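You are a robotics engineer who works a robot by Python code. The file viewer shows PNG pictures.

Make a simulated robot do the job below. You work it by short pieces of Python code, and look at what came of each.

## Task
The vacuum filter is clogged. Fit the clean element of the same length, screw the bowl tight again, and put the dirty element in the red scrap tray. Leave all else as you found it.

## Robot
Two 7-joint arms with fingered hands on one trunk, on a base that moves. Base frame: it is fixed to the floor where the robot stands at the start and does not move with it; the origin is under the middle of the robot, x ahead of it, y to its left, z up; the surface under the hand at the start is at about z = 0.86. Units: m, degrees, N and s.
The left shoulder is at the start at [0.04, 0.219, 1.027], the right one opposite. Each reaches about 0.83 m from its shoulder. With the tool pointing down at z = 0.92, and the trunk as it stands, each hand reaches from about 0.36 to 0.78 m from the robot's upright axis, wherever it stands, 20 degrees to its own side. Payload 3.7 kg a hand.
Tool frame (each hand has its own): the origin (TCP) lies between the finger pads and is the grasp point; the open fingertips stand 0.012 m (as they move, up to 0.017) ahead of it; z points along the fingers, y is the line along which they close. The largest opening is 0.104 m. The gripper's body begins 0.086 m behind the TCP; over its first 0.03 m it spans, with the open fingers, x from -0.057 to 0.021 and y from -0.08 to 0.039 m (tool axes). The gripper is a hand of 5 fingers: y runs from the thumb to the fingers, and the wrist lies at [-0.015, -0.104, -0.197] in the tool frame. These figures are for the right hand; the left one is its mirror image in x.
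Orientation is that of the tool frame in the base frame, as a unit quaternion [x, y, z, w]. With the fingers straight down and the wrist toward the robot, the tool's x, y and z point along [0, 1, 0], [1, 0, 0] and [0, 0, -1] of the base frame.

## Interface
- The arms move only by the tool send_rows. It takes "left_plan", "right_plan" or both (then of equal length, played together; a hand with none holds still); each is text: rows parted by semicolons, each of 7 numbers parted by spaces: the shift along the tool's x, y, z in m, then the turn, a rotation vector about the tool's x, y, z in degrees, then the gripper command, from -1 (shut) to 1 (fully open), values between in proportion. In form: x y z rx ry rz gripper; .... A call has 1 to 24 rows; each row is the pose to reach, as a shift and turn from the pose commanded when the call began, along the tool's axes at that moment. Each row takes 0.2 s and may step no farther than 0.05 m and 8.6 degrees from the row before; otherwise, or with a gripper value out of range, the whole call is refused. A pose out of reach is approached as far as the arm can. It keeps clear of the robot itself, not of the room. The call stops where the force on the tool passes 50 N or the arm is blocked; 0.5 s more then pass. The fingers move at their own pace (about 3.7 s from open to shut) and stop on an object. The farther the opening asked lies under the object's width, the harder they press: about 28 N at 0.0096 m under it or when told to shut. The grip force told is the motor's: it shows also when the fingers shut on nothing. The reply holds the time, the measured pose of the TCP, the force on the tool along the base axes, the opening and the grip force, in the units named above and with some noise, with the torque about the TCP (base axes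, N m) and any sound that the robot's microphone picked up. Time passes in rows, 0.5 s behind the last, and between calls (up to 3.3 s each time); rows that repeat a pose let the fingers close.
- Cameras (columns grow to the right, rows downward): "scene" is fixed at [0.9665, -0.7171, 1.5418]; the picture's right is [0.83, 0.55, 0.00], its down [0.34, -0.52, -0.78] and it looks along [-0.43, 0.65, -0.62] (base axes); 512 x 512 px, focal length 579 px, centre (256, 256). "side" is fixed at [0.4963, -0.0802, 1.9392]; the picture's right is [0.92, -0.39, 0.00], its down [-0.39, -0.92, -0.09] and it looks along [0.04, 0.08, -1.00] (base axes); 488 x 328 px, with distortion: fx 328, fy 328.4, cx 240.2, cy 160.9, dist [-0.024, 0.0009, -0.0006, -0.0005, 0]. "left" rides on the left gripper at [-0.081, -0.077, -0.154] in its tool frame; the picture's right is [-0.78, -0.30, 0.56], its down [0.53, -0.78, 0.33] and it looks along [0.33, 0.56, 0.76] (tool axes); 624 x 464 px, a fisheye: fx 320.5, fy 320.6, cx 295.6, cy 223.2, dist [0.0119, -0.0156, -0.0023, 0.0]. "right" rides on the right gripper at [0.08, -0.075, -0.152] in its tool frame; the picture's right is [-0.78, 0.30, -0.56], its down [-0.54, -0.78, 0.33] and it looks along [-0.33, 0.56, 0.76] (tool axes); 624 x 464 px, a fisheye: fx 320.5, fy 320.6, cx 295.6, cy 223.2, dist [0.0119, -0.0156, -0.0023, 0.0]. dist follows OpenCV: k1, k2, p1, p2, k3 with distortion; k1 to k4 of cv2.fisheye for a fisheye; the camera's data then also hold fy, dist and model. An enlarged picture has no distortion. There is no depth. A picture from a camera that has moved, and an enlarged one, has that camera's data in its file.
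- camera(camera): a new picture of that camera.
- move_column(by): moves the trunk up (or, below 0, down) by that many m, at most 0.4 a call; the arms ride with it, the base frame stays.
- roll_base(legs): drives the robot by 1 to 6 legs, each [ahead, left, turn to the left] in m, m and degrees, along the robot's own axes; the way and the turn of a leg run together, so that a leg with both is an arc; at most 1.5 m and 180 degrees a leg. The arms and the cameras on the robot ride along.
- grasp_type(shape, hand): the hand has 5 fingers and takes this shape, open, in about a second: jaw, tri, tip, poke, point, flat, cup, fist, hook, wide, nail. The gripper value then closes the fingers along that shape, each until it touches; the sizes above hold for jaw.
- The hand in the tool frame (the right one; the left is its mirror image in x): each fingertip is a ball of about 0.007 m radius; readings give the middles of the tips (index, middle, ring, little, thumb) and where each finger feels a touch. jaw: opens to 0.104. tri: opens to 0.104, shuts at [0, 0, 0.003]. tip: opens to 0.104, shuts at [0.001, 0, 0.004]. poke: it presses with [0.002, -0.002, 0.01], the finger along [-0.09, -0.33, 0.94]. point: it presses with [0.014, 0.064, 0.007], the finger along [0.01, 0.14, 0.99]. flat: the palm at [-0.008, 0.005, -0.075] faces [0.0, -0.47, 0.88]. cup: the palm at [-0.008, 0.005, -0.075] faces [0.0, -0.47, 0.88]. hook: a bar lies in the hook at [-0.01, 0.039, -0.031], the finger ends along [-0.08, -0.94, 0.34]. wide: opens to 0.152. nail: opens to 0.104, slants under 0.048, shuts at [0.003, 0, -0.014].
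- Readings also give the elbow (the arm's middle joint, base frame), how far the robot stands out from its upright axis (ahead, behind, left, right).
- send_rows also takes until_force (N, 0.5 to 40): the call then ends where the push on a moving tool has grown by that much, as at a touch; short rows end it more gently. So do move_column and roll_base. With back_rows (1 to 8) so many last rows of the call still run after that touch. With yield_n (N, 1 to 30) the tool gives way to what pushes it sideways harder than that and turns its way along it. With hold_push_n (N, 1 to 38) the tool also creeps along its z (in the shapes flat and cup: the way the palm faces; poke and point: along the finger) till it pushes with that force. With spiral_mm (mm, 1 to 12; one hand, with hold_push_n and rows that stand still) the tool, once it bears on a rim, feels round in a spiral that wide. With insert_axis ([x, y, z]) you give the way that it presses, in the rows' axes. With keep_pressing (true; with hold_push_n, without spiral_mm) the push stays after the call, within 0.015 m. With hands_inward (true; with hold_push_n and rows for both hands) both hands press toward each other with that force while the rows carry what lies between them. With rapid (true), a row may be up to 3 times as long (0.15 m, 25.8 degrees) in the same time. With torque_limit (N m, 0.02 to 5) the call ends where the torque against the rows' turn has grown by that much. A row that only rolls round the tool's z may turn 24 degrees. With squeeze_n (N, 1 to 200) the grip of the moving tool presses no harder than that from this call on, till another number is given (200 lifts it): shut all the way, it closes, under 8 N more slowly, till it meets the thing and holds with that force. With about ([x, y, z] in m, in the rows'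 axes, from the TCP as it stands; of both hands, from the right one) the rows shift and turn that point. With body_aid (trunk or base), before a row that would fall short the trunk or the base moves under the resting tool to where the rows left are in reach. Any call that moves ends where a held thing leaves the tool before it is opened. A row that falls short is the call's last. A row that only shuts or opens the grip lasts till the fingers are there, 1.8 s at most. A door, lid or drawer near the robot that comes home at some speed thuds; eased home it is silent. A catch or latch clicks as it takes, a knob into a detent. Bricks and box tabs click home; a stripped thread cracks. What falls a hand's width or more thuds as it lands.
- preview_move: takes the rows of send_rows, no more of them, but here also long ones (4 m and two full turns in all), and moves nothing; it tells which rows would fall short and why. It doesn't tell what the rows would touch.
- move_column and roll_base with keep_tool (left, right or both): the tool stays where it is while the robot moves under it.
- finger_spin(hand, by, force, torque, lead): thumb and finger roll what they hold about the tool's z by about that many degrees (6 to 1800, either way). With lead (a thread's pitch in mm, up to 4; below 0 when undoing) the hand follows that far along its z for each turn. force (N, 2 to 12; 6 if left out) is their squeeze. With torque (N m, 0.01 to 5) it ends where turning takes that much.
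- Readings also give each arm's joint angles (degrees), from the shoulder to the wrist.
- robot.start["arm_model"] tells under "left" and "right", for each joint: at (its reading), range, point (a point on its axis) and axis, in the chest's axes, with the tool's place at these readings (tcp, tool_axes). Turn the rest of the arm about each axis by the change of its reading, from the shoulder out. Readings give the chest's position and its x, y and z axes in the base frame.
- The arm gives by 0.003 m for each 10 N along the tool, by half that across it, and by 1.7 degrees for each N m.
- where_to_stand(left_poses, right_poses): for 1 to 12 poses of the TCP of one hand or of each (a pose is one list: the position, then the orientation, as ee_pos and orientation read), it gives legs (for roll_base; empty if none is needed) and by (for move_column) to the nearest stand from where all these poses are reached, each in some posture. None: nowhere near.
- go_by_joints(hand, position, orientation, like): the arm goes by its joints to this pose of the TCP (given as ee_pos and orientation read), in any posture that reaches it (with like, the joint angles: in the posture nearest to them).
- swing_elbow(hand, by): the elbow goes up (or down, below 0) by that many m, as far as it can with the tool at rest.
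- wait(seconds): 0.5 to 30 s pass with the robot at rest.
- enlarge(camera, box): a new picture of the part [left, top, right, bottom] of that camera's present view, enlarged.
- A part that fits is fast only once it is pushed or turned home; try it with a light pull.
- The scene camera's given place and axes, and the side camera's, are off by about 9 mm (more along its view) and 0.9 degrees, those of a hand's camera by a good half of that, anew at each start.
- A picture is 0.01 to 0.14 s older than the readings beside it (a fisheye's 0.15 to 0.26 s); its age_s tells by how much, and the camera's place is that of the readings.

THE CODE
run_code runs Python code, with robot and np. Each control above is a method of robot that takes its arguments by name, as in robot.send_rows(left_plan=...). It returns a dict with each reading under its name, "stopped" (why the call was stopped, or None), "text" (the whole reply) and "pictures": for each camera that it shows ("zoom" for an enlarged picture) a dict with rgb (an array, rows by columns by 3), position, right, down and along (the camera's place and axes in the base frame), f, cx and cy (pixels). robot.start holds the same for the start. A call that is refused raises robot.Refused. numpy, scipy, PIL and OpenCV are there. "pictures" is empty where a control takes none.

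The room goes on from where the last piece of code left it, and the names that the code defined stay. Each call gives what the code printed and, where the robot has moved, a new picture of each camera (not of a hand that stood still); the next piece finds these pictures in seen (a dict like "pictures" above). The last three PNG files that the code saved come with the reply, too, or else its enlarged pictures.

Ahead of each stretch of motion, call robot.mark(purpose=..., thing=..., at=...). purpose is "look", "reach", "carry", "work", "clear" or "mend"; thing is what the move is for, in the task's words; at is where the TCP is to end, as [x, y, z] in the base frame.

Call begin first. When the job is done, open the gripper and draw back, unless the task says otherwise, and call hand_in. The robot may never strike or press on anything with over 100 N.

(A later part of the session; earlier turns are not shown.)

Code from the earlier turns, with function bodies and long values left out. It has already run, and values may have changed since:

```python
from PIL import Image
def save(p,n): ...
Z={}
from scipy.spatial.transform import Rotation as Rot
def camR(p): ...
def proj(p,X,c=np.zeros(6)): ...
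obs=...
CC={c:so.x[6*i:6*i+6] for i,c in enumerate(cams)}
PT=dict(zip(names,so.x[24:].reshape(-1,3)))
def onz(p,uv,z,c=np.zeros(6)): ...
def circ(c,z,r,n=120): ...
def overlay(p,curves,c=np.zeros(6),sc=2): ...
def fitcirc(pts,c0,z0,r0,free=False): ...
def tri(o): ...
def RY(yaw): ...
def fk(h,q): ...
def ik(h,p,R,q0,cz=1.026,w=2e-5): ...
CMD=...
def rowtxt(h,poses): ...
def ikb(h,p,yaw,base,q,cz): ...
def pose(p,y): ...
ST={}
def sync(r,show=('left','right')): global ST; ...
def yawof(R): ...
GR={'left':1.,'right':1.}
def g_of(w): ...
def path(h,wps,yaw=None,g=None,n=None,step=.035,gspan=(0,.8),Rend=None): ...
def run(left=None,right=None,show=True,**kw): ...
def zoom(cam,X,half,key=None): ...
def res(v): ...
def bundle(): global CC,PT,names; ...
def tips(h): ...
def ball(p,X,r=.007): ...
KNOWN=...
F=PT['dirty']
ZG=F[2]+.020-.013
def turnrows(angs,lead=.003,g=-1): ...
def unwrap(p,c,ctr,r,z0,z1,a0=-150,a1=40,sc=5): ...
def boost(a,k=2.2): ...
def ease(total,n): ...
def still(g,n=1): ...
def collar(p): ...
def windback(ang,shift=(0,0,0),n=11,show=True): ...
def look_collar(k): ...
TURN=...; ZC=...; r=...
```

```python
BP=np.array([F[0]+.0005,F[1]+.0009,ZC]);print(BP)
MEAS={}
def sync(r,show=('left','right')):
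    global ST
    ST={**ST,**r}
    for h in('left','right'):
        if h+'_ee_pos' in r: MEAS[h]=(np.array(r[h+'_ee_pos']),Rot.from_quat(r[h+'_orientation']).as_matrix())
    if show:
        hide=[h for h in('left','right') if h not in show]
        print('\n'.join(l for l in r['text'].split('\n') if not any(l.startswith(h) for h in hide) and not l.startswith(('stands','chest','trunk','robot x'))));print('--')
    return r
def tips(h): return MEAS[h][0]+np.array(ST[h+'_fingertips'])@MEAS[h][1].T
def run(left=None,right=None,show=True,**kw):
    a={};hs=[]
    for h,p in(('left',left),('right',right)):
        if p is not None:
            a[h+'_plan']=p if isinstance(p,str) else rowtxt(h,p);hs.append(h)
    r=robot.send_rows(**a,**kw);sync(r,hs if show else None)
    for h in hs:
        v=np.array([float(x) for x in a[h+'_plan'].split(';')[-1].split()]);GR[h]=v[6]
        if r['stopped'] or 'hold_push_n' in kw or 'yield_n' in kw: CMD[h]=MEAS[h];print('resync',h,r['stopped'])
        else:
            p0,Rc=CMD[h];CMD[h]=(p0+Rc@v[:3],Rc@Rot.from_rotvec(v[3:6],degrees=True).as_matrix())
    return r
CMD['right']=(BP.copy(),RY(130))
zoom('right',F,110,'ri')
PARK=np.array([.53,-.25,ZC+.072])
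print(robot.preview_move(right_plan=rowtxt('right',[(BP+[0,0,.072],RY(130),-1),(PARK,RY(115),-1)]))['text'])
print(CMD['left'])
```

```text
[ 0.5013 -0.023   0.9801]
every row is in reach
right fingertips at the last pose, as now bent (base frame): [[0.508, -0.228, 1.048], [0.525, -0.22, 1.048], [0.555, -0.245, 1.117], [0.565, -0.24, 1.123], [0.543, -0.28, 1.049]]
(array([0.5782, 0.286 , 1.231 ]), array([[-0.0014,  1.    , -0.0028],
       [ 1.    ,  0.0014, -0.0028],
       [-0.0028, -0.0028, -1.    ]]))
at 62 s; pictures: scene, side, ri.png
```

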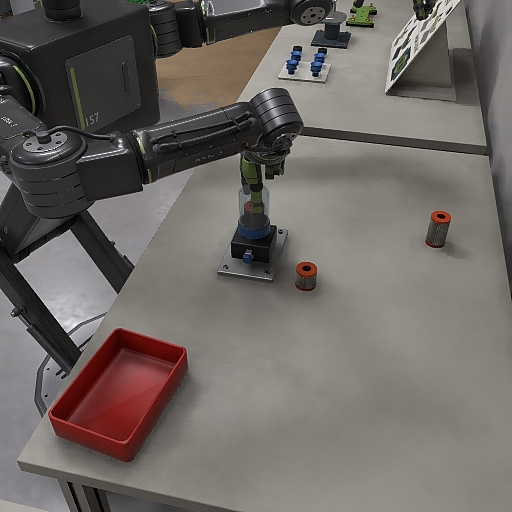

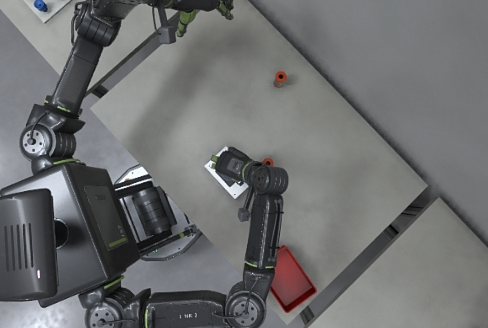

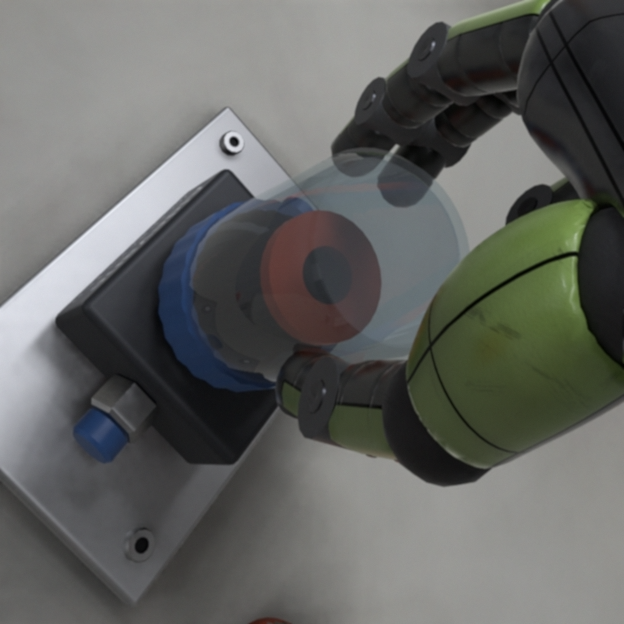

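```python
def mark(p,t,a): robot.mark(purpose=p,thing=t,at=[float(v) for v in a])
FX=np.array([.5008,-.0235])
mark('carry','bowl',PARK)
r=run(right=path('right',[BP+[0,0,.072]],yaw=130,n=7))
assert not r['stopped'] and r['right_width']>.035
mark('reach','dirty element',[*FX,.958])
sync(robot.grasp_type(shape='tri',hand='left'),None)
CMD['left']=(np.array([.578,.285,1.2315]),RY(0))
YL=-10
pr=path('right',[PARK],yaw=120,n=10);pl=path('left',[[.515,.03,1.06],[*FX,1.0]],yaw=YL,g=g_of(.064),n=15)
pr=pr+[pr[-1]]*5
pv=robot.preview_move(left_plan=rowtxt('left',pl),right_plan=rowtxt('right',pr))['text'];print(pv)
if 'every row' in pv:
    r=run(left=pl,right=pr)
    zoom('left',F,110,'lj');zoom('scene',F+[0,0,-.01],55,'sj')
```

```text
time_s: 64.1
right_ee_pos: [0.5001, -0.0233, 1.0536]
right_orientation: [-0.342, 0.94, 0.001, -0.001]
right_wrist_force: [0.0, 0.2, -0.1]
right_wrist_torque: [0.01, -0.01, -0.03]
right_width: 0.042
right_gripper_force: 24.9
right_shape: tri
right_fingertips: [[0.0092, 0.0298, 0.0042], [-0.0101, 0.0291, 0.0039], [-0.0243, -0.0038, -0.0651], [-0.0375, -0.0049, -0.0716], [0.0004, -0.0319, 0.0028]]
right_touch: [[0.0082, 0.0259, 0.0041], [-0.0076, 0.0255, 0.0041], -, -, [0.0017, -0.0272, 0.0032]]
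right_joint angles: [100.8, 20.2, -84.9, 77.6, 132.9, -87.5, -68.8]
right_elbow: [0.4081, -0.3322, 1.1965]
right joints allow a turn about the tool's z of: [250.0, -90.0]
--
every row is in reach
left fingertips at the last pose, as now bent (base frame): [[0.554, -0.042, 0.998], [0.558, -0.025, 0.997], [0.496, 0.002, 1.052], [0.496, 0.013, 1.056], [0.44, -0.014, 1.0]]
right fingertips at the last pose, as now bent (base frame): [[0.506, -0.23, 1.048], [0.523, -0.221, 1.048], [0.553, -0.242, 1.117], [0.564, -0.237, 1.123], [0.545, -0.279, 1.049]]
time_s: 69.2
left_ee_pos: [0.4969, -0.0233, 1.0024]
left_orientation: [0.766, 0.643, -0.001, -0.002]
left_wrist_force: [0.4, -0.2, -0.1]
left_wrist_torque: [-0.01, 0.03, 0.0]
left_width: 0.0661
left_gripper_force: 0.0
left_shape: tri
left_fingertips: [[-0.0089, 0.0403, 0.0049], [0.0088, 0.0392, 0.0042], [0.0252, -0.0071, -0.0545], [0.0374, -0.0082, -0.0618], [-0.0003, -0.0404, 0.0026]]
left_joint angles: [92.0, 21.8, -78.9, 118.4, 60.2, -96.1, 82.1]
left_elbow: [0.4129, 0.3008, 1.1496]
right_ee_pos: [0.5279, -0.2524, 1.0526]
right_orientation: [-0.259, 0.966, 0.0, 0.001]
right_wrist_force: [-0.6, -0.9, -1.0]
right_wrist_torque: [0.01, 0.04, -0.04]
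right_width: 0.0411
right_gripper_force: 25.4
right_shape: tri
right_fingertips: [[0.0092, 0.0298, 0.0042], [-0.0077, 0.0288, 0.0035], [-0.0243, -0.0038, -0.0651], [-0.0375, -0.0049, -0.0716], [-0.001, -0.0316, 0.0034]]
right_touch: [[0.0078, 0.0263, 0.0041], [-0.0069, 0.0252, 0.0045], -, -, [0.0003, -0.0265, 0.0026]]
right_joint angles: [101.1, 47.8, -85.7, 77.2, 132.3, -100.7, -81.5]
right_elbow: [0.3381, -0.4604, 1.1761]
left joints allow a turn about the tool's z of: [220.0, -130.0]
right joints allow a turn about the tool's z of: [260.0, -80.0]
--
at 69 s; pictures: scene, right, left, side, lj.png, sj.png
```

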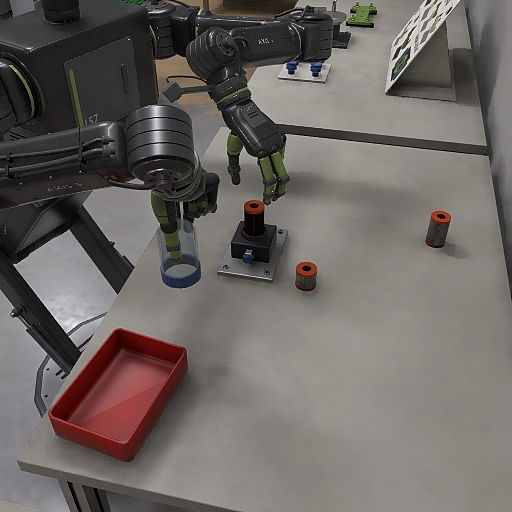

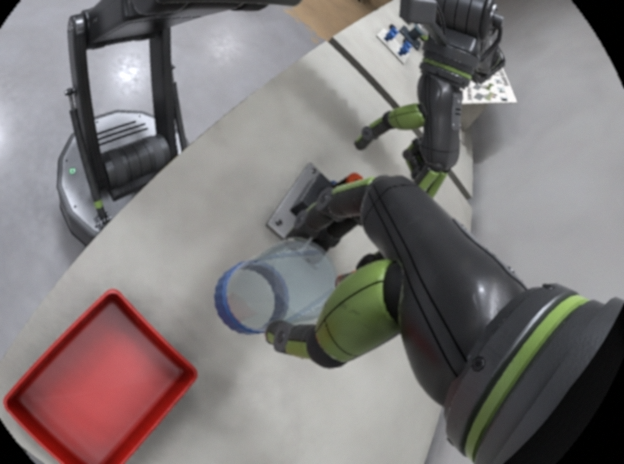

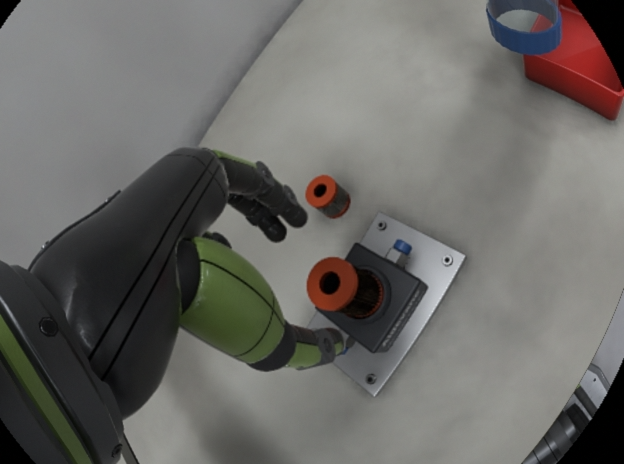

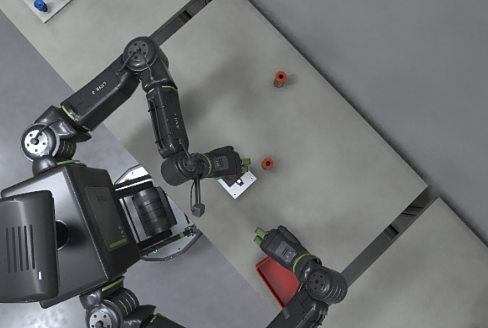

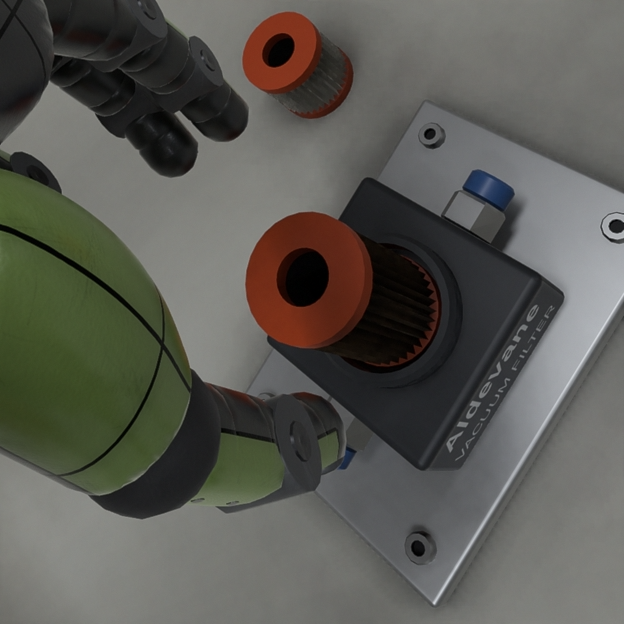

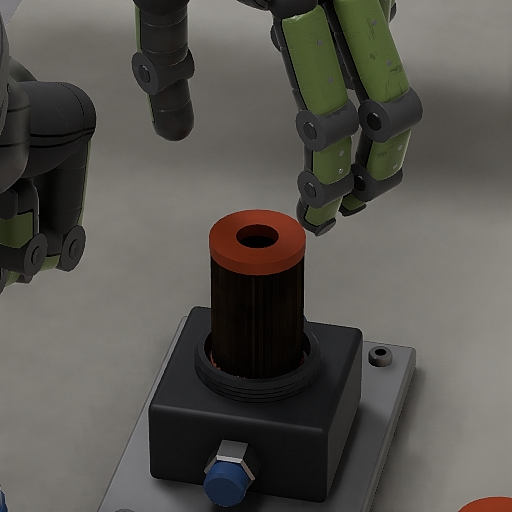

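```python
CAMOFF={'left':np.array([-.081,-.077,-.154]),'right':np.array([.08,-.075,-.152])}
def tcp_from(p,h): return p['position']-MEAS[h][1]@CAMOFF[h]
tl=tcp_from(Z['lj'],'left');print('tcp by cam',tl,MEAS['left'][0],'start',Z['l5']['position']-RY(0)@CAMOFF['left'])
obs['dirty']['lj']=(303,277);obs['short']['lj']=(278,50);obs['B']['lj']=(431,134);obs['C']['lj']=(419,548);obs['D']['lj']=(619,227);obs['dirty']['sj']=(257.5,235.5)
obs['dirty']['ri']=(327,275);obs['C']['ri']=(233,142);obs['B']['ri']=(142,545)
obs['dirty']['ra']=(315,279);obs['B']['ra']=(188,138);obs['C']['ra']=(159,559)
Tl=tl+np.array(ST['left_fingertips'])@MEAS['left'][1].T
print(proj(Z['lj'],Tl,CC['l']),proj(Z['sj'],Tl,CC['s']))
KNOWN+=[('lj',Tl[0],(222,116),4),('lj',Tl[1],(169,149),4),('lj',Tl[4],(312,428),6),('sj',Tl[4],(173,121),3),('sj',Tl[0],(316,214),3)]
bundle()
print('dirty rel. tcp',PT['dirty']-tl)
print('bottom cap top',fitcirc([('lj',(440,312)),('lj',(375,372)),('lj',(420,353))],PT['dirty'],.912,.018))
```

```text
tcp by cam [ 0.4983 -0.0252  1.0028] [ 0.4969 -0.0233  1.0024] start [0.5781 0.2838 1.2325]
[[ 219.5107  110.3891]
 [ 168.2044  148.3595]
 [ -28.0318  295.6917]
 [-103.7394  325.2072]
 [ 295.7717  429.614 ]] [[314.3642 218.3743]
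 [345.7944 195.4342]
 [284.1971 -11.4415]
 [305.5589 -42.8681]
 [170.229  118.7628]]
{'s': array([-0.0043,  0.005 ,  0.0109, -0.0104,  0.0007, -0.0037]), 't': array([ 0.0032,  0.002 ,  0.0022, -0.0024,  0.0095, -0.0057]), 'r': array([ 0.    , -0.005 , -0.0149, -0.0006,  0.0023,  0.0083]), 'l': array([-0.0037,  0.0054,  0.008 , -0.0055, -0.0045, -0.0002])}
{'dirty': array([ 0.5007, -0.0229,  0.9664]), 'short': array([ 0.6215, -0.0443,  0.8965]), 'long': array([0.7663, 0.194 , 0.9209]), 'A': array([0.514 , 0.0479, 0.874 ]), 'B': array([ 0.5568, -0.068 ,  0.8746]), 'C': array([0.4449, 0.0221, 0.8741]), 'D': array([ 0.4876, -0.0942,  0.8744])}
[ 0.6 -0.1  0.5  0.3 -0.1  0.3  0.2 -0.4 -0.  -0.8  0.4 -0.6 -0.5  1.3  0.1  0.4 -0.5 -0.4  0.8  0.5 -0.1 -0.  -0.1  0.3 -0.2  0.8  0.1 -0.2 -0.5
 -0.4 -1.2  0.3  0.6 -1.   1.8  0.2  0.   1.2  0.1  0.2 -0.1 -0.2 -0.3  0.3 -0.9 -0.7  0.3 -0.6  0.9  0.6 -0.5  0.8  0.1 -0.2 -0.  -0.1  0.4  0.3
 -0.3 -0.3  0.  -0.6 -0.4  0.5  0.5 -0.9 -0.7 -0.3  0.6 -0.3  0.5 -0.7 -1.  -0.2 -0.6  0.9 -2.4  1.   0.4  0.6 -0.1  0.6  0.6  0.1  0.2  0.1 -0.5
 -0.8 -0.2 -0.3  0.3  0.4  0.6  1.3  0.1  1.  -0.   0.2 -0.   0.1  0.3 -0.3 -1.   0.1  1.  -0.4 -0.1 -0.6  1.7 -2.4 -1.1 -0.6 -0.9  1.1  1.5 -2.3
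  1.8 -0.9 -0.7 -0.1 -1.1 -0.8 -0.8  1.4 -0.9  1.   1.1 -1.1  0.1 -0.4  0.6  0.4  0.2 -0.3  1.  -0.6  0.  -1.8 -2.7 -0.1  0.4  1.6 -1.3  2.   1.5
 -1.  -0.9 -0. ]
[[0.0002 0.0003 0.0006]
 [0.0004 0.0004 0.0008]
 [0.0008 0.0006 0.0011]]
dirty rel. tcp [ 0.0024  0.0023 -0.0364]
bottom cap top (array([0.9153, 0.0195]), array([1.4183, 0.1714, 1.514 ]))
at 69 s; pictures: none, as the robot has not moved
```

```python
F=PT['dirty'];L=PT['long']
CMD['left']=(np.array([.4978,-.0245,1.0026]),RY(YL))
EP=np.array([F[0],F[1],F[2]-.011])
mark('reach','dirty element',EP)
pl=path('left',[EP+[0,0,.03],EP],yaw=YL,g=g_of(.054),n=6)
r=run(left=pl,show=False)
assert not r['stopped']
r=run(left=still(-1,2),squeeze_n=14)
zoom('left',F,110,'lk');zoom('scene',F+[0,0,-.01],55,'sk');print(tcp_from(Z['lk'],'left'))
```

```text
time_s: 73.0
left_ee_pos: [0.501, -0.0228, 0.9544]
left_orientation: [0.766, 0.643, -0.001, -0.002]
left_wrist_force: [0.3, 0.2, -0.2]
left_mean force: [0.12, 0.04, 0.26]
left_wrist_torque: [0.01, -0.01, -0.03]
left_width: 0.0274
left_gripper_force: 10.4
left_shape: tri
left_fingertips: [[-0.0089, 0.0207, 0.0044], [0.0086, 0.0196, 0.0028], [0.0239, -0.0076, -0.0632], [0.036, -0.0082, -0.0679], [-0.0005, -0.0217, 0.0033]]
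left_touch: [[-0.0086, 0.0165, 0.0035], [0.0063, 0.0142, 0.0024], -, -, [-0.0004, -0.0168, 0.0029]]
left_joint angles: [86.8, 22.5, -83.1, 119.2, 53.2, -93.0, 83.3]
left_elbow: [0.4117, 0.302, 1.1182]
left joints allow a turn about the tool's z of: [230.0, -130.0]
--
[ 0.5014 -0.0236  0.9548]
at 73 s; pictures: scene, left, side, lk.png, sk.png
```

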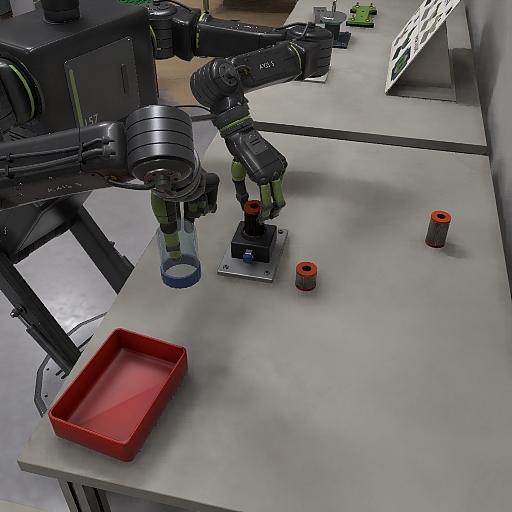

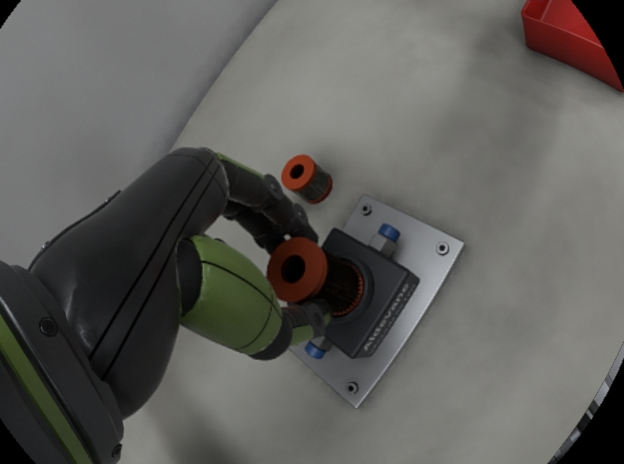

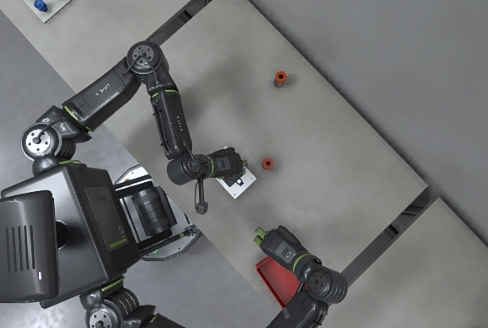

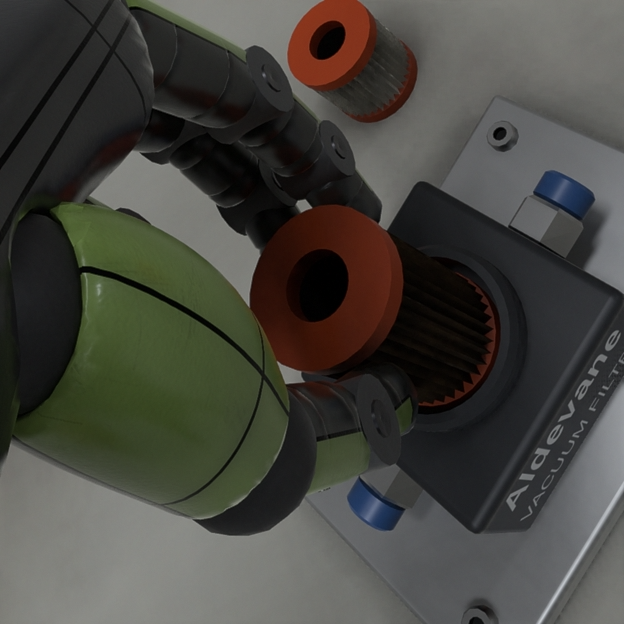

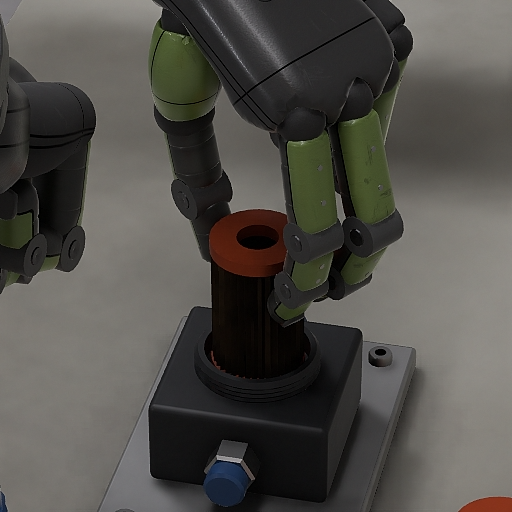

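```python
DP=np.array([.615,.095,L[2]-.011])
mark('carry','dirty element',DP)
r=run(left=path('left',[EP+[0,0,.058]],yaw=YL,n=7))
zoom('left',CMD['left'][0],110,'lm');zoom('scene',F+[0,0,-.005],55,'sm');print(tcp_from(Z['lm'],'left'))
```

```text
time_s: 74.8
left_ee_pos: [0.5024, -0.0236, 1.013]
left_orientation: [0.766, 0.643, -0.001, -0.002]
left_wrist_force: [-0.1, 0.3, -0.6]
left_wrist_torque: [0.01, -0.02, -0.02]
left_width: 0.0274
left_gripper_force: 9.7
left_shape: tri
left_fingertips: [[-0.0089, 0.0207, 0.0044], [0.0086, 0.0196, 0.0028], [0.0249, -0.0037, -0.0661], [0.0374, -0.0055, -0.0708], [-0.0005, -0.0217, 0.0033]]
left_touch: [[-0.0097, 0.0158, 0.0042], [0.0069, 0.015, 0.0028], -, -, [0.0002, -0.0162, 0.0027]]
left_joint angles: [93.0, 21.7, -77.8, 117.3, 61.5, -96.4, 80.9]
left_elbow: [0.4133, 0.2992, 1.1544]
left joints allow a turn about the tool's z of: [220.0, -130.0]
--
[ 0.5014 -0.0243  1.0134]
at 75 s; pictures: scene, left, side, lm.png, sm.png
```

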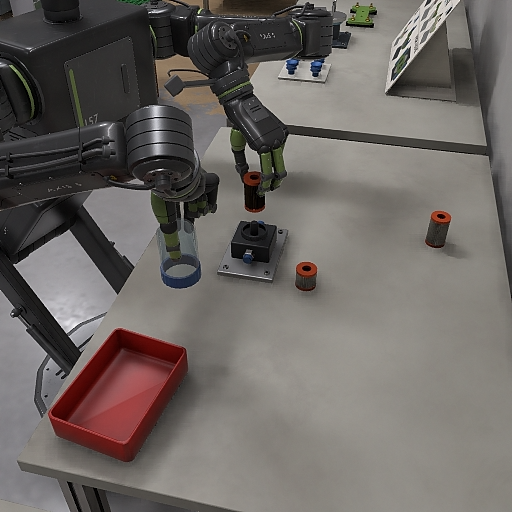

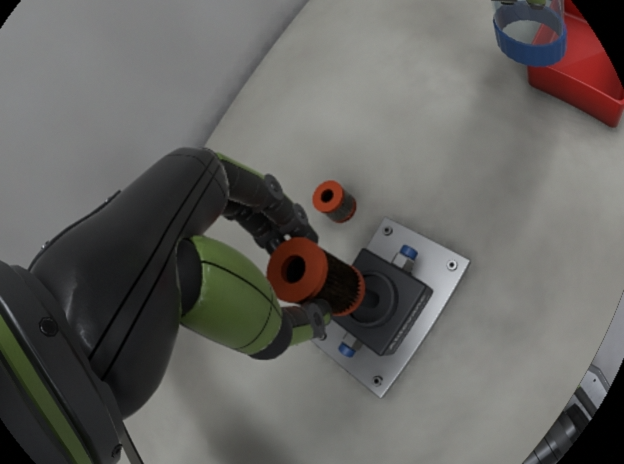

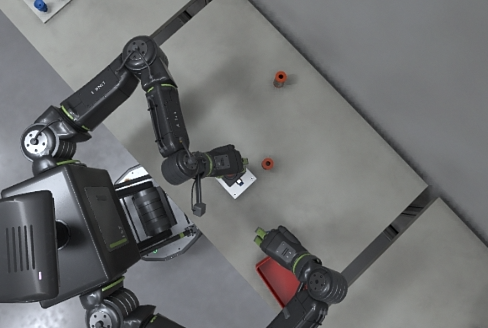

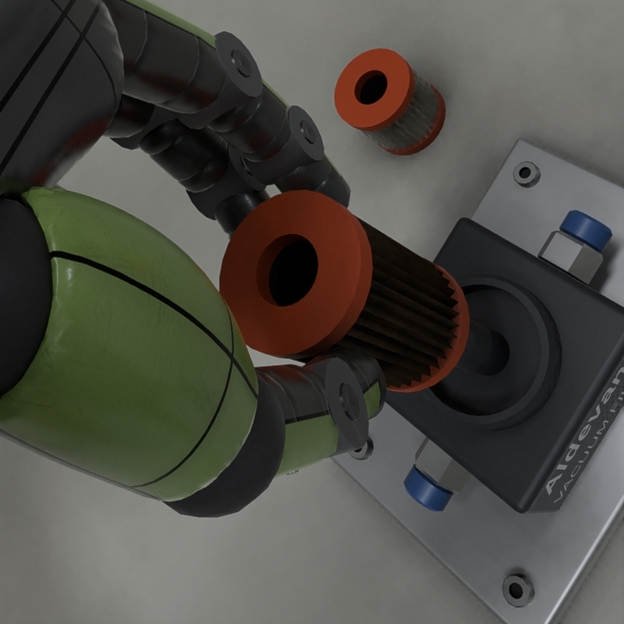

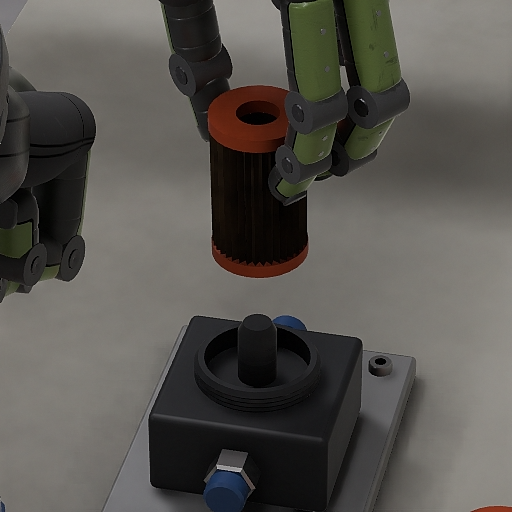

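```python
Xd,e=tri({'sm':(258,110),'lm':(287,270)});print(Xd,e)
print('bottom',fitcirc([('sm',(260,277)),('sm',(212,247)),('sm',(308.5,246)),('lm',(469,322)),('lm',(405,392)),('lm',(450,372))],Xd,.965,.018,True))
print('spigot top',[proj(Z['sm'],[F[0],F[1],z],CC['s']) for z in(.925,.93,.935)])
pl=path('left',[[.56,.04,1.0],[DP[0]-.004,DP[1]-.004,.96],DP+[0,0,.008]],yaw=YL,n=10)
r=run(left=pl,show=False);assert not r['stopped']
r=run(left='0 0 0.004 0 0 0 -1; 0 0 0.006 0 0 0 -1; 0 0 0.008 0 0 0 -1; 0 0 0.009 0 0 0 -1; 0 0 0.010 0 0 0 -1',until_force=2.5)
zoom('left',CMD['left'][0],110,'ln');zoom('scene',DP,55,'sn');print(tcp_from(Z['ln'],'left'))
```

```text
[ 0.5012 -0.0249  1.0251] [-2.0014  1.7667 -1.6048 -0.0143]
bottom (array([ 0.9643,  0.0182,  0.5014, -0.0224]), array([0.8788, 0.9899, 0.3741, 0.672 , 0.4311, 0.5975]))
spigot top [array([257.4706, 335.2889]), array([257.4904, 324.645 ]), array([257.5102, 313.9351])]
time_s: 78.7
left_ee_pos: [0.615, 0.0961, 0.9075]
left_orientation: [0.766, 0.643, 0.0, -0.001]
left_wrist_force: [-0.8, -0.4, 1.4]
left_wrist_torque: [-0.03, 0.0, -0.02]
left_width: 0.0273
left_gripper_force: 9.9
left_shape: tri
left_fingertips: [[-0.0099, 0.0213, 0.0042], [0.0086, 0.0196, 0.0028], [0.0249, -0.0037, -0.0661], [0.0374, -0.0055, -0.0708], [0.0004, -0.0233, 0.0027]]
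left_touch: [[-0.0095, 0.0158, 0.0046], [0.0075, 0.015, 0.0032], -, -, [-0.0013, -0.0175, 0.0032]]
left_joint angles: [79.3, 38.9, -81.5, 103.6, 51.7, -72.3, 57.7]
left_elbow: [0.3664, 0.3821, 1.0935]
left joints allow a turn about the tool's z of: [140.0, -150.0]
--
[0.616  0.0953 0.9087]
at 79 s; pictures: scene, left, side, ln.png, sn.png
```

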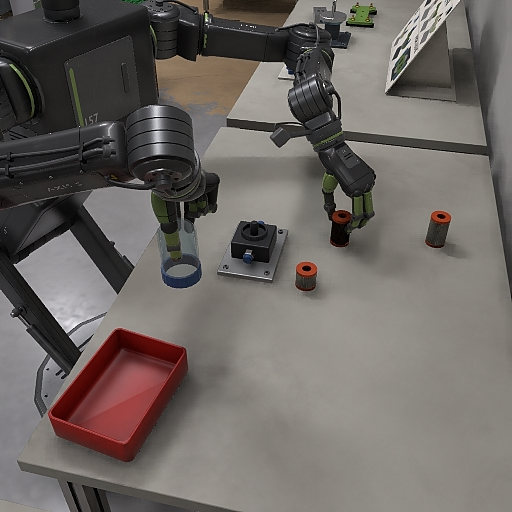

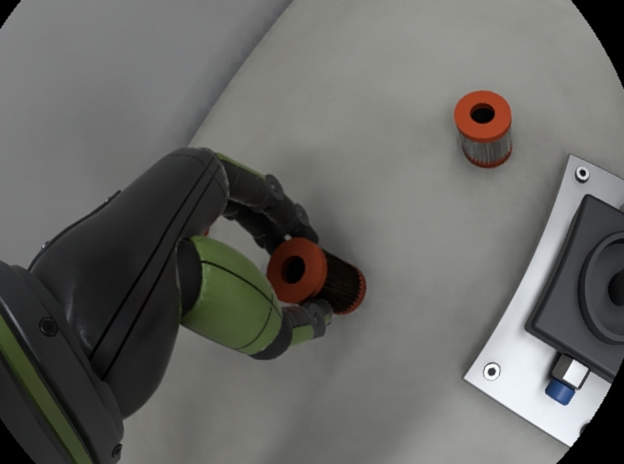

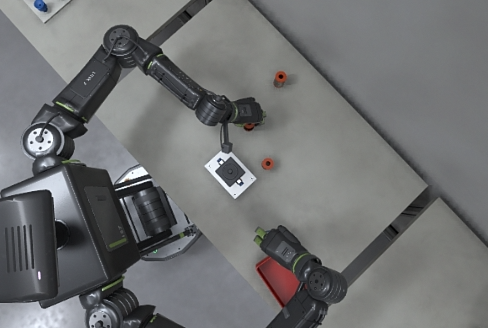

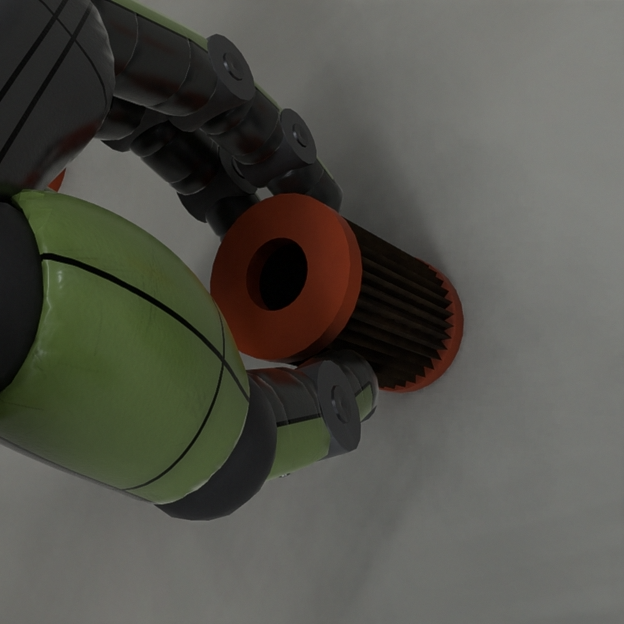

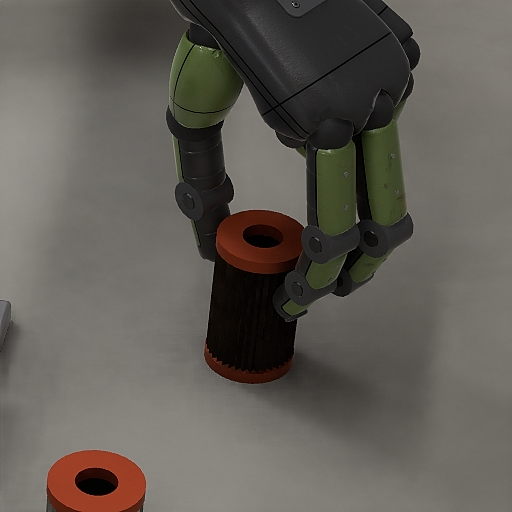

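```python
D0=CMD['left'][0].copy()
CP=np.array([L[0]-.0005,L[1],D0[2]+.0007])
mark('clear','dirty element',D0+[0,0,.04])
r=run(left=still(g_of(.056)),show=False)
mark('reach','clean element',CP)
pl=path('left',[D0+[0,0,.032],D0+[.02,.013,.052],CP+[-.02,-.013,.052],CP+[0,0,.034]],yaw=YL,n=11)
r=run(left=pl)
zoom('left',L,110,'lo');zoom('scene',L,55,'so');tl=tcp_from(Z['lo'],'left');print(tl,CMD['left'][0])
print(proj(Z['lo'],L,CC['l']),proj(Z['so'],L,CC['s']))
```

```text
time_s: 83.7
left_ee_pos: [0.766, 0.1939, 0.9399]
left_orientation: [0.766, 0.643, -0.001, -0.002]
left_wrist_force: [0.1, 0.3, -0.4]
left_wrist_torque: [0.03, 0.03, -0.01]
left_width: 0.0563
left_gripper_force: 0.1
left_shape: tri
left_fingertips: [[-0.0087, 0.0344, 0.0036], [0.0098, 0.0355, 0.0042], [0.0253, -0.0069, -0.0549], [0.0371, -0.0076, -0.0623], [0.0, -0.0361, 0.0032]]
left_joint angles: [83.9, 30.0, -75.6, 58.2, 68.0, -61.5, 19.1]
left_elbow: [0.3952, 0.339, 1.1088]
left joints allow a turn about the tool's z of: [40.0, -70.0]
--
[0.7669 0.1933 0.942 ] [0.7658 0.194  0.9426]
[295.6969 282.1745] [256.8955 257.2799]
at 84 s; pictures: scene, left, side, lo.png, so.png
```

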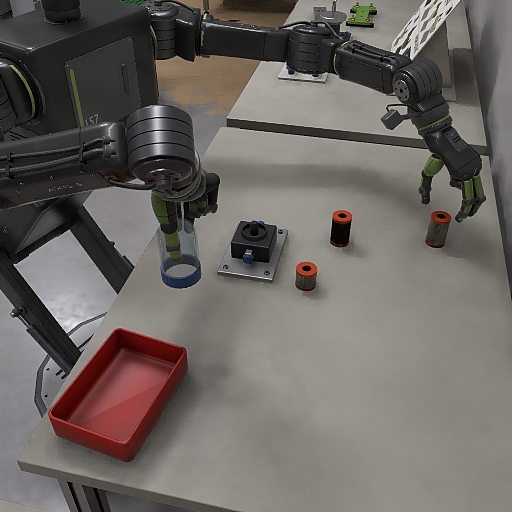

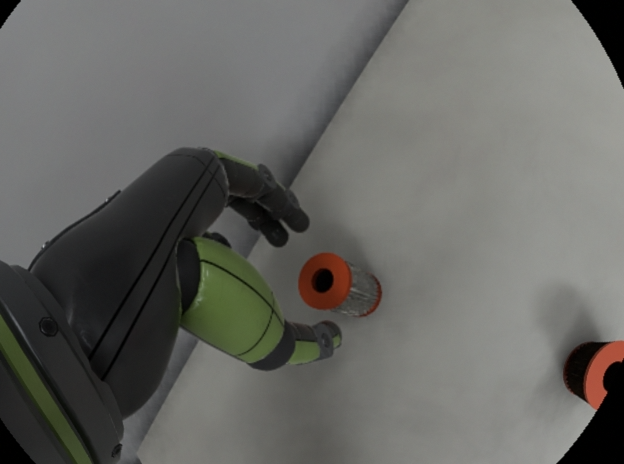

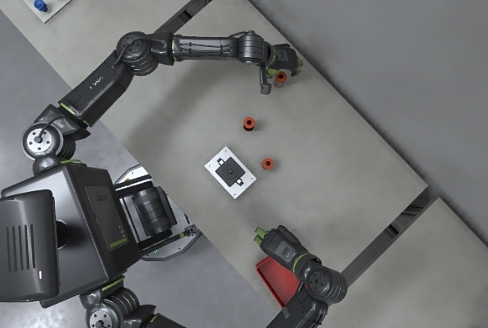

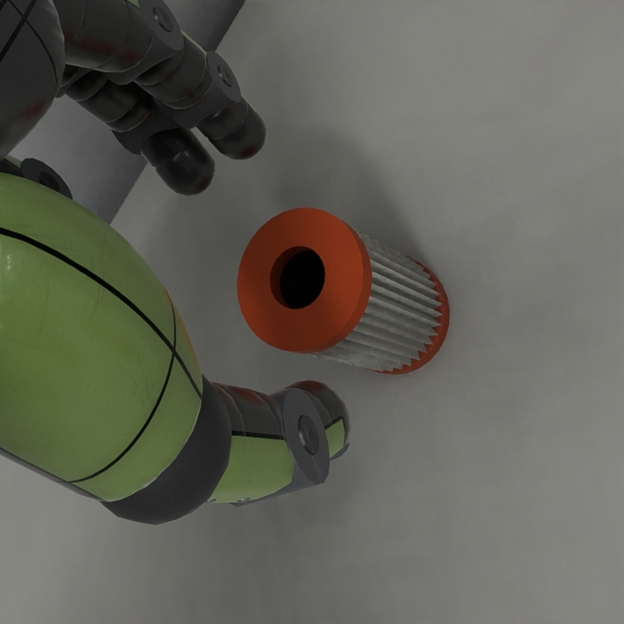

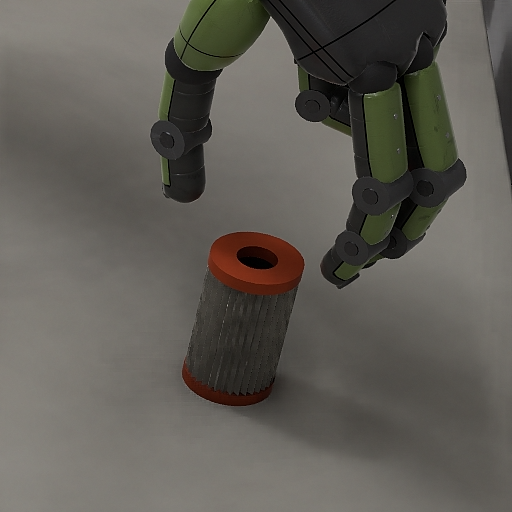

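```python
Xc,e=tri({'lo':(298,277),'so':(257,257.5)});print(Xc,e,Xc-tl,'dirty was',F-tcp_from(Z['lk'],'left'))
d=(Xc-tl)-(F-np.array([.5014,-.0236,.9548]));d[2]=0;print(d)
assert np.linalg.norm(d)<.003
CP=CP+d
r=run(left=path('left',[CP],yaw=YL,n=5)+[(CP,RY(YL),-1)]*2)
assert not r['stopped'] and .02<r['left_width']<.036
zoom('left',CP,110,'lp')
mark('carry','clean element',EP)
pl=path('left',[CP+[0,0,.03],CP+[-.05,-.04,.085],EP+[.04,.03,.048],EP+[0,0,.031]],yaw=YL,n=15)
r=run(left=pl)
zoom('left',CMD['left'][0],110,'lq');zoom('scene',F+[0,0,-.015],42,'sq');zoom('right',F+[0,0,-.02],50,'rq');print(tcp_from(Z['lq'],'left'))
```

```text
[0.7666 0.1925 0.9218] [-0.1681 -0.0547 -0.24    0.1198] [-0.0004 -0.0008 -0.0202] dirty was [-0.0007  0.0007  0.0116]
[ 0.0003 -0.0015  0.    ]
time_s: 87.1
left_ee_pos: [0.7692, 0.1928, 0.9081]
left_orientation: [0.766, 0.643, -0.001, -0.002]
left_wrist_force: [0.1, 0.5, 1.0]
left_mean force: [0.25, -0.38, 0.26]
left_wrist_torque: [-0.02, -0.01, 0.02]
left_width: 0.0266
left_gripper_force: 14.0
left_shape: tri
left_fingertips: [[-0.0085, 0.0196, 0.0043], [0.0087, 0.0182, 0.0042], [0.0238, -0.0068, -0.0615], [0.0353, -0.0084, -0.0682], [-0.0007, -0.0232, 0.003]]
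left_touch: [[-0.0059, 0.0155, 0.0045], [0.0065, 0.015, 0.0039], -, -, [-0.0001, -0.0189, 0.0033]]
left_joint angles: [81.2, 29.6, -77.3, 57.3, 67.3, -57.4, 19.7]
left_elbow: [0.3936, 0.3391, 1.0995]
left joints allow a turn about the tool's z of: [40.0, -70.0]
--
time_s: 90.7
left_ee_pos: [0.5014, -0.0239, 0.9847]
left_orientation: [0.766, 0.643, 0.0, -0.001]
left_wrist_force: [0.4, 0.1, 0.2]
left_wrist_torque: [-0.01, -0.01, -0.04]
left_width: 0.0261
left_gripper_force: 14.3
left_shape: tri
left_fingertips: [[-0.0085, 0.0196, 0.0043], [0.0086, 0.0194, 0.0045], [0.0249, -0.0039, -0.0644], [0.0376, -0.006, -0.0712], [-0.0007, -0.0232, 0.003]]
left_touch: [[-0.0068, 0.0151, 0.004], [0.0062, 0.0149, 0.0041], -, -, [0.0003, -0.0195, 0.003]]
left_joint angles: [90.2, 22.1, -80.4, 118.4, 57.7, -94.8, 82.2]
left_elbow: [0.413, 0.3004, 1.1382]
left joints allow a turn about the tool's z of: [220.0, -130.0]
--
[ 0.5016 -0.0247  0.9871]
at 91 s; pictures: scene, left, side, lq.png, sq.png, rq.png
```

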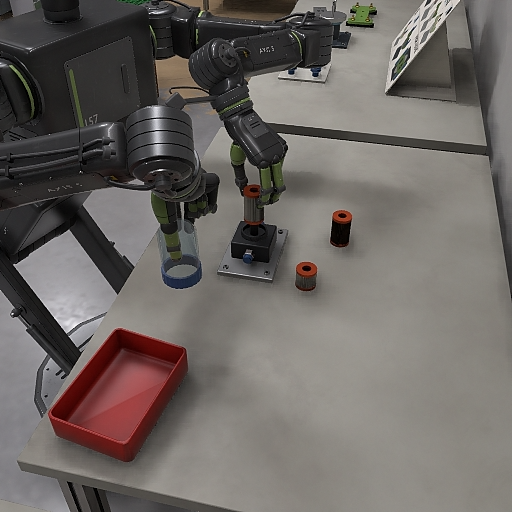

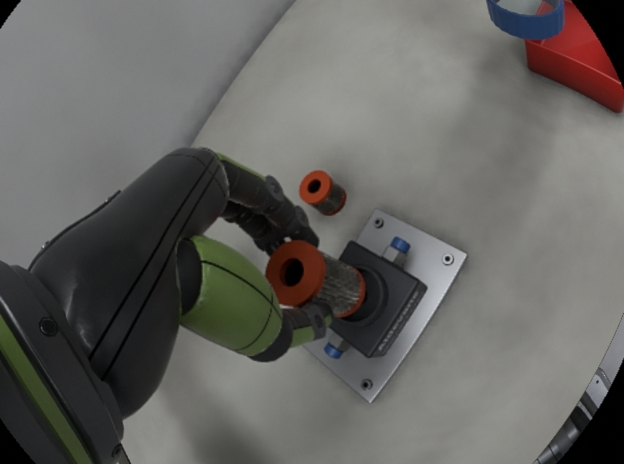

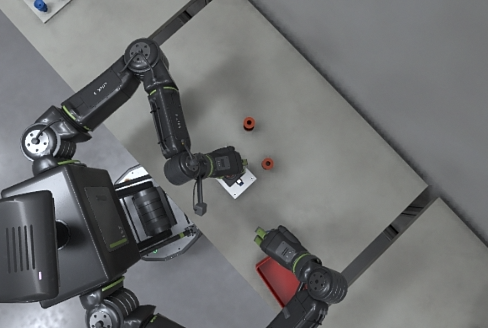

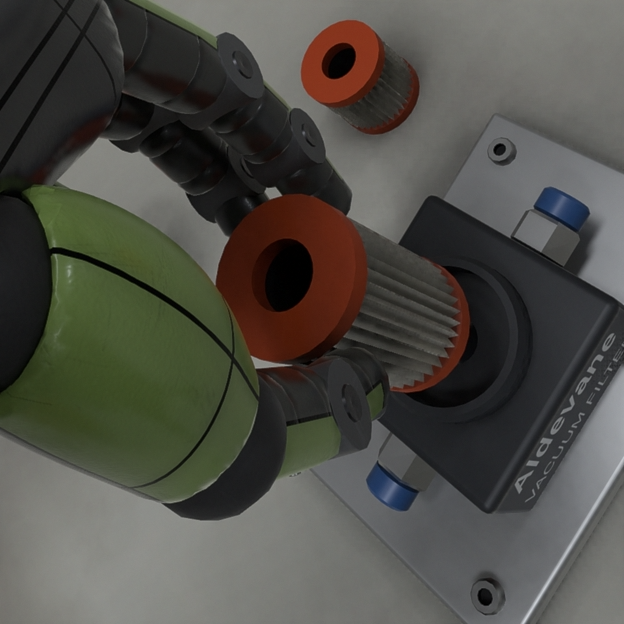

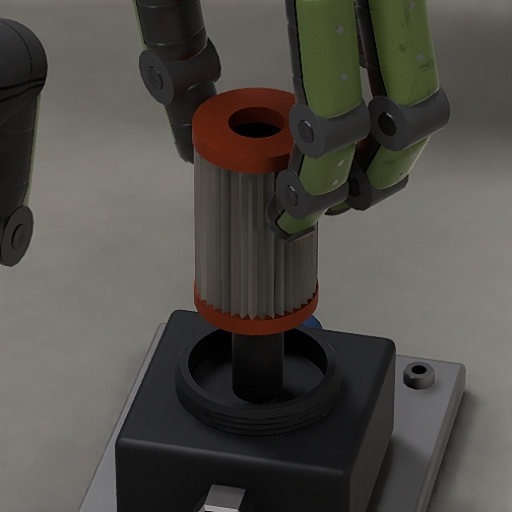

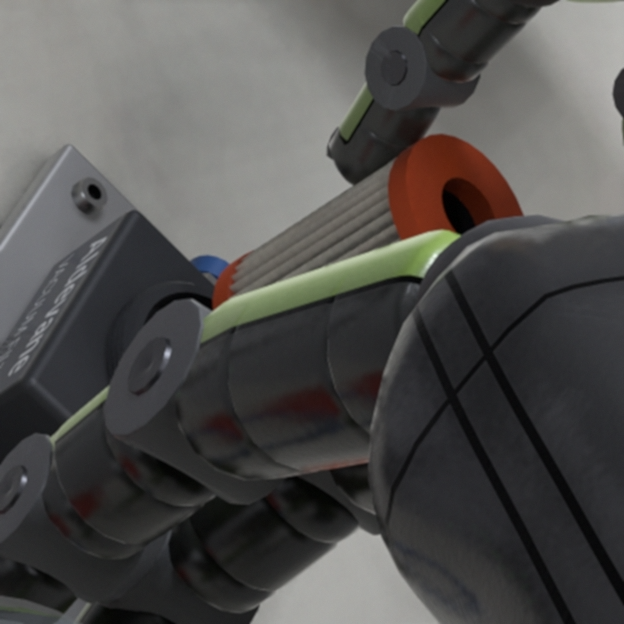

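```python
b,e=fitcirc([('sq',(256,335)),('sq',(193.5,292)),('sq',(319,292)),('lq',(469,325)),('lq',(405,393)),('lq',(450,374))],F,.938,.018,True);print('bottom',b,e)
Xt,e=tri({'sq':(256,122),'lq':(283,275)});print('top',Xt,e)
n_,e=fitcirc([('sq',(176,368)),('sq',(340,368)),('sq',(258,421)),('lq',(519,335)),('lq',(448,409)),('lq',(470,261))],F,.914,.024,True);print('neck',n_,e)
print(proj(Z['lq'],np.array([PT[n] for n in('short','B','C')]),CC['l']))
Image.fromarray(overlay(Z['lq'],[circ(F,b[0],.018,50),circ(F,.915,.024,50)],CC['l'])).save('a.png')
Image.fromarray(overlay(Z['sq'],[circ(F,b[0],.018,50),circ(F,.915,.024,50)],CC['s'])).save('b.png')
```

```text
bottom [ 0.9383  0.0183  0.5001 -0.0228] [0.2863 0.3231 0.071  0.7436 0.2544 0.4603]
top [ 0.5002 -0.0237  0.9984] [-0.6405  0.5808 -0.6689  0.0051]
neck [ 0.913   0.0231  0.5018 -0.0238] [4.7082 2.1196 1.555  1.2948 3.0058 3.2771]
[[337.4697  61.8841]
 [498.0868 150.097 ]
 [484.0621 592.531 ]]
at 91 s; pictures: a.png, b.png
```

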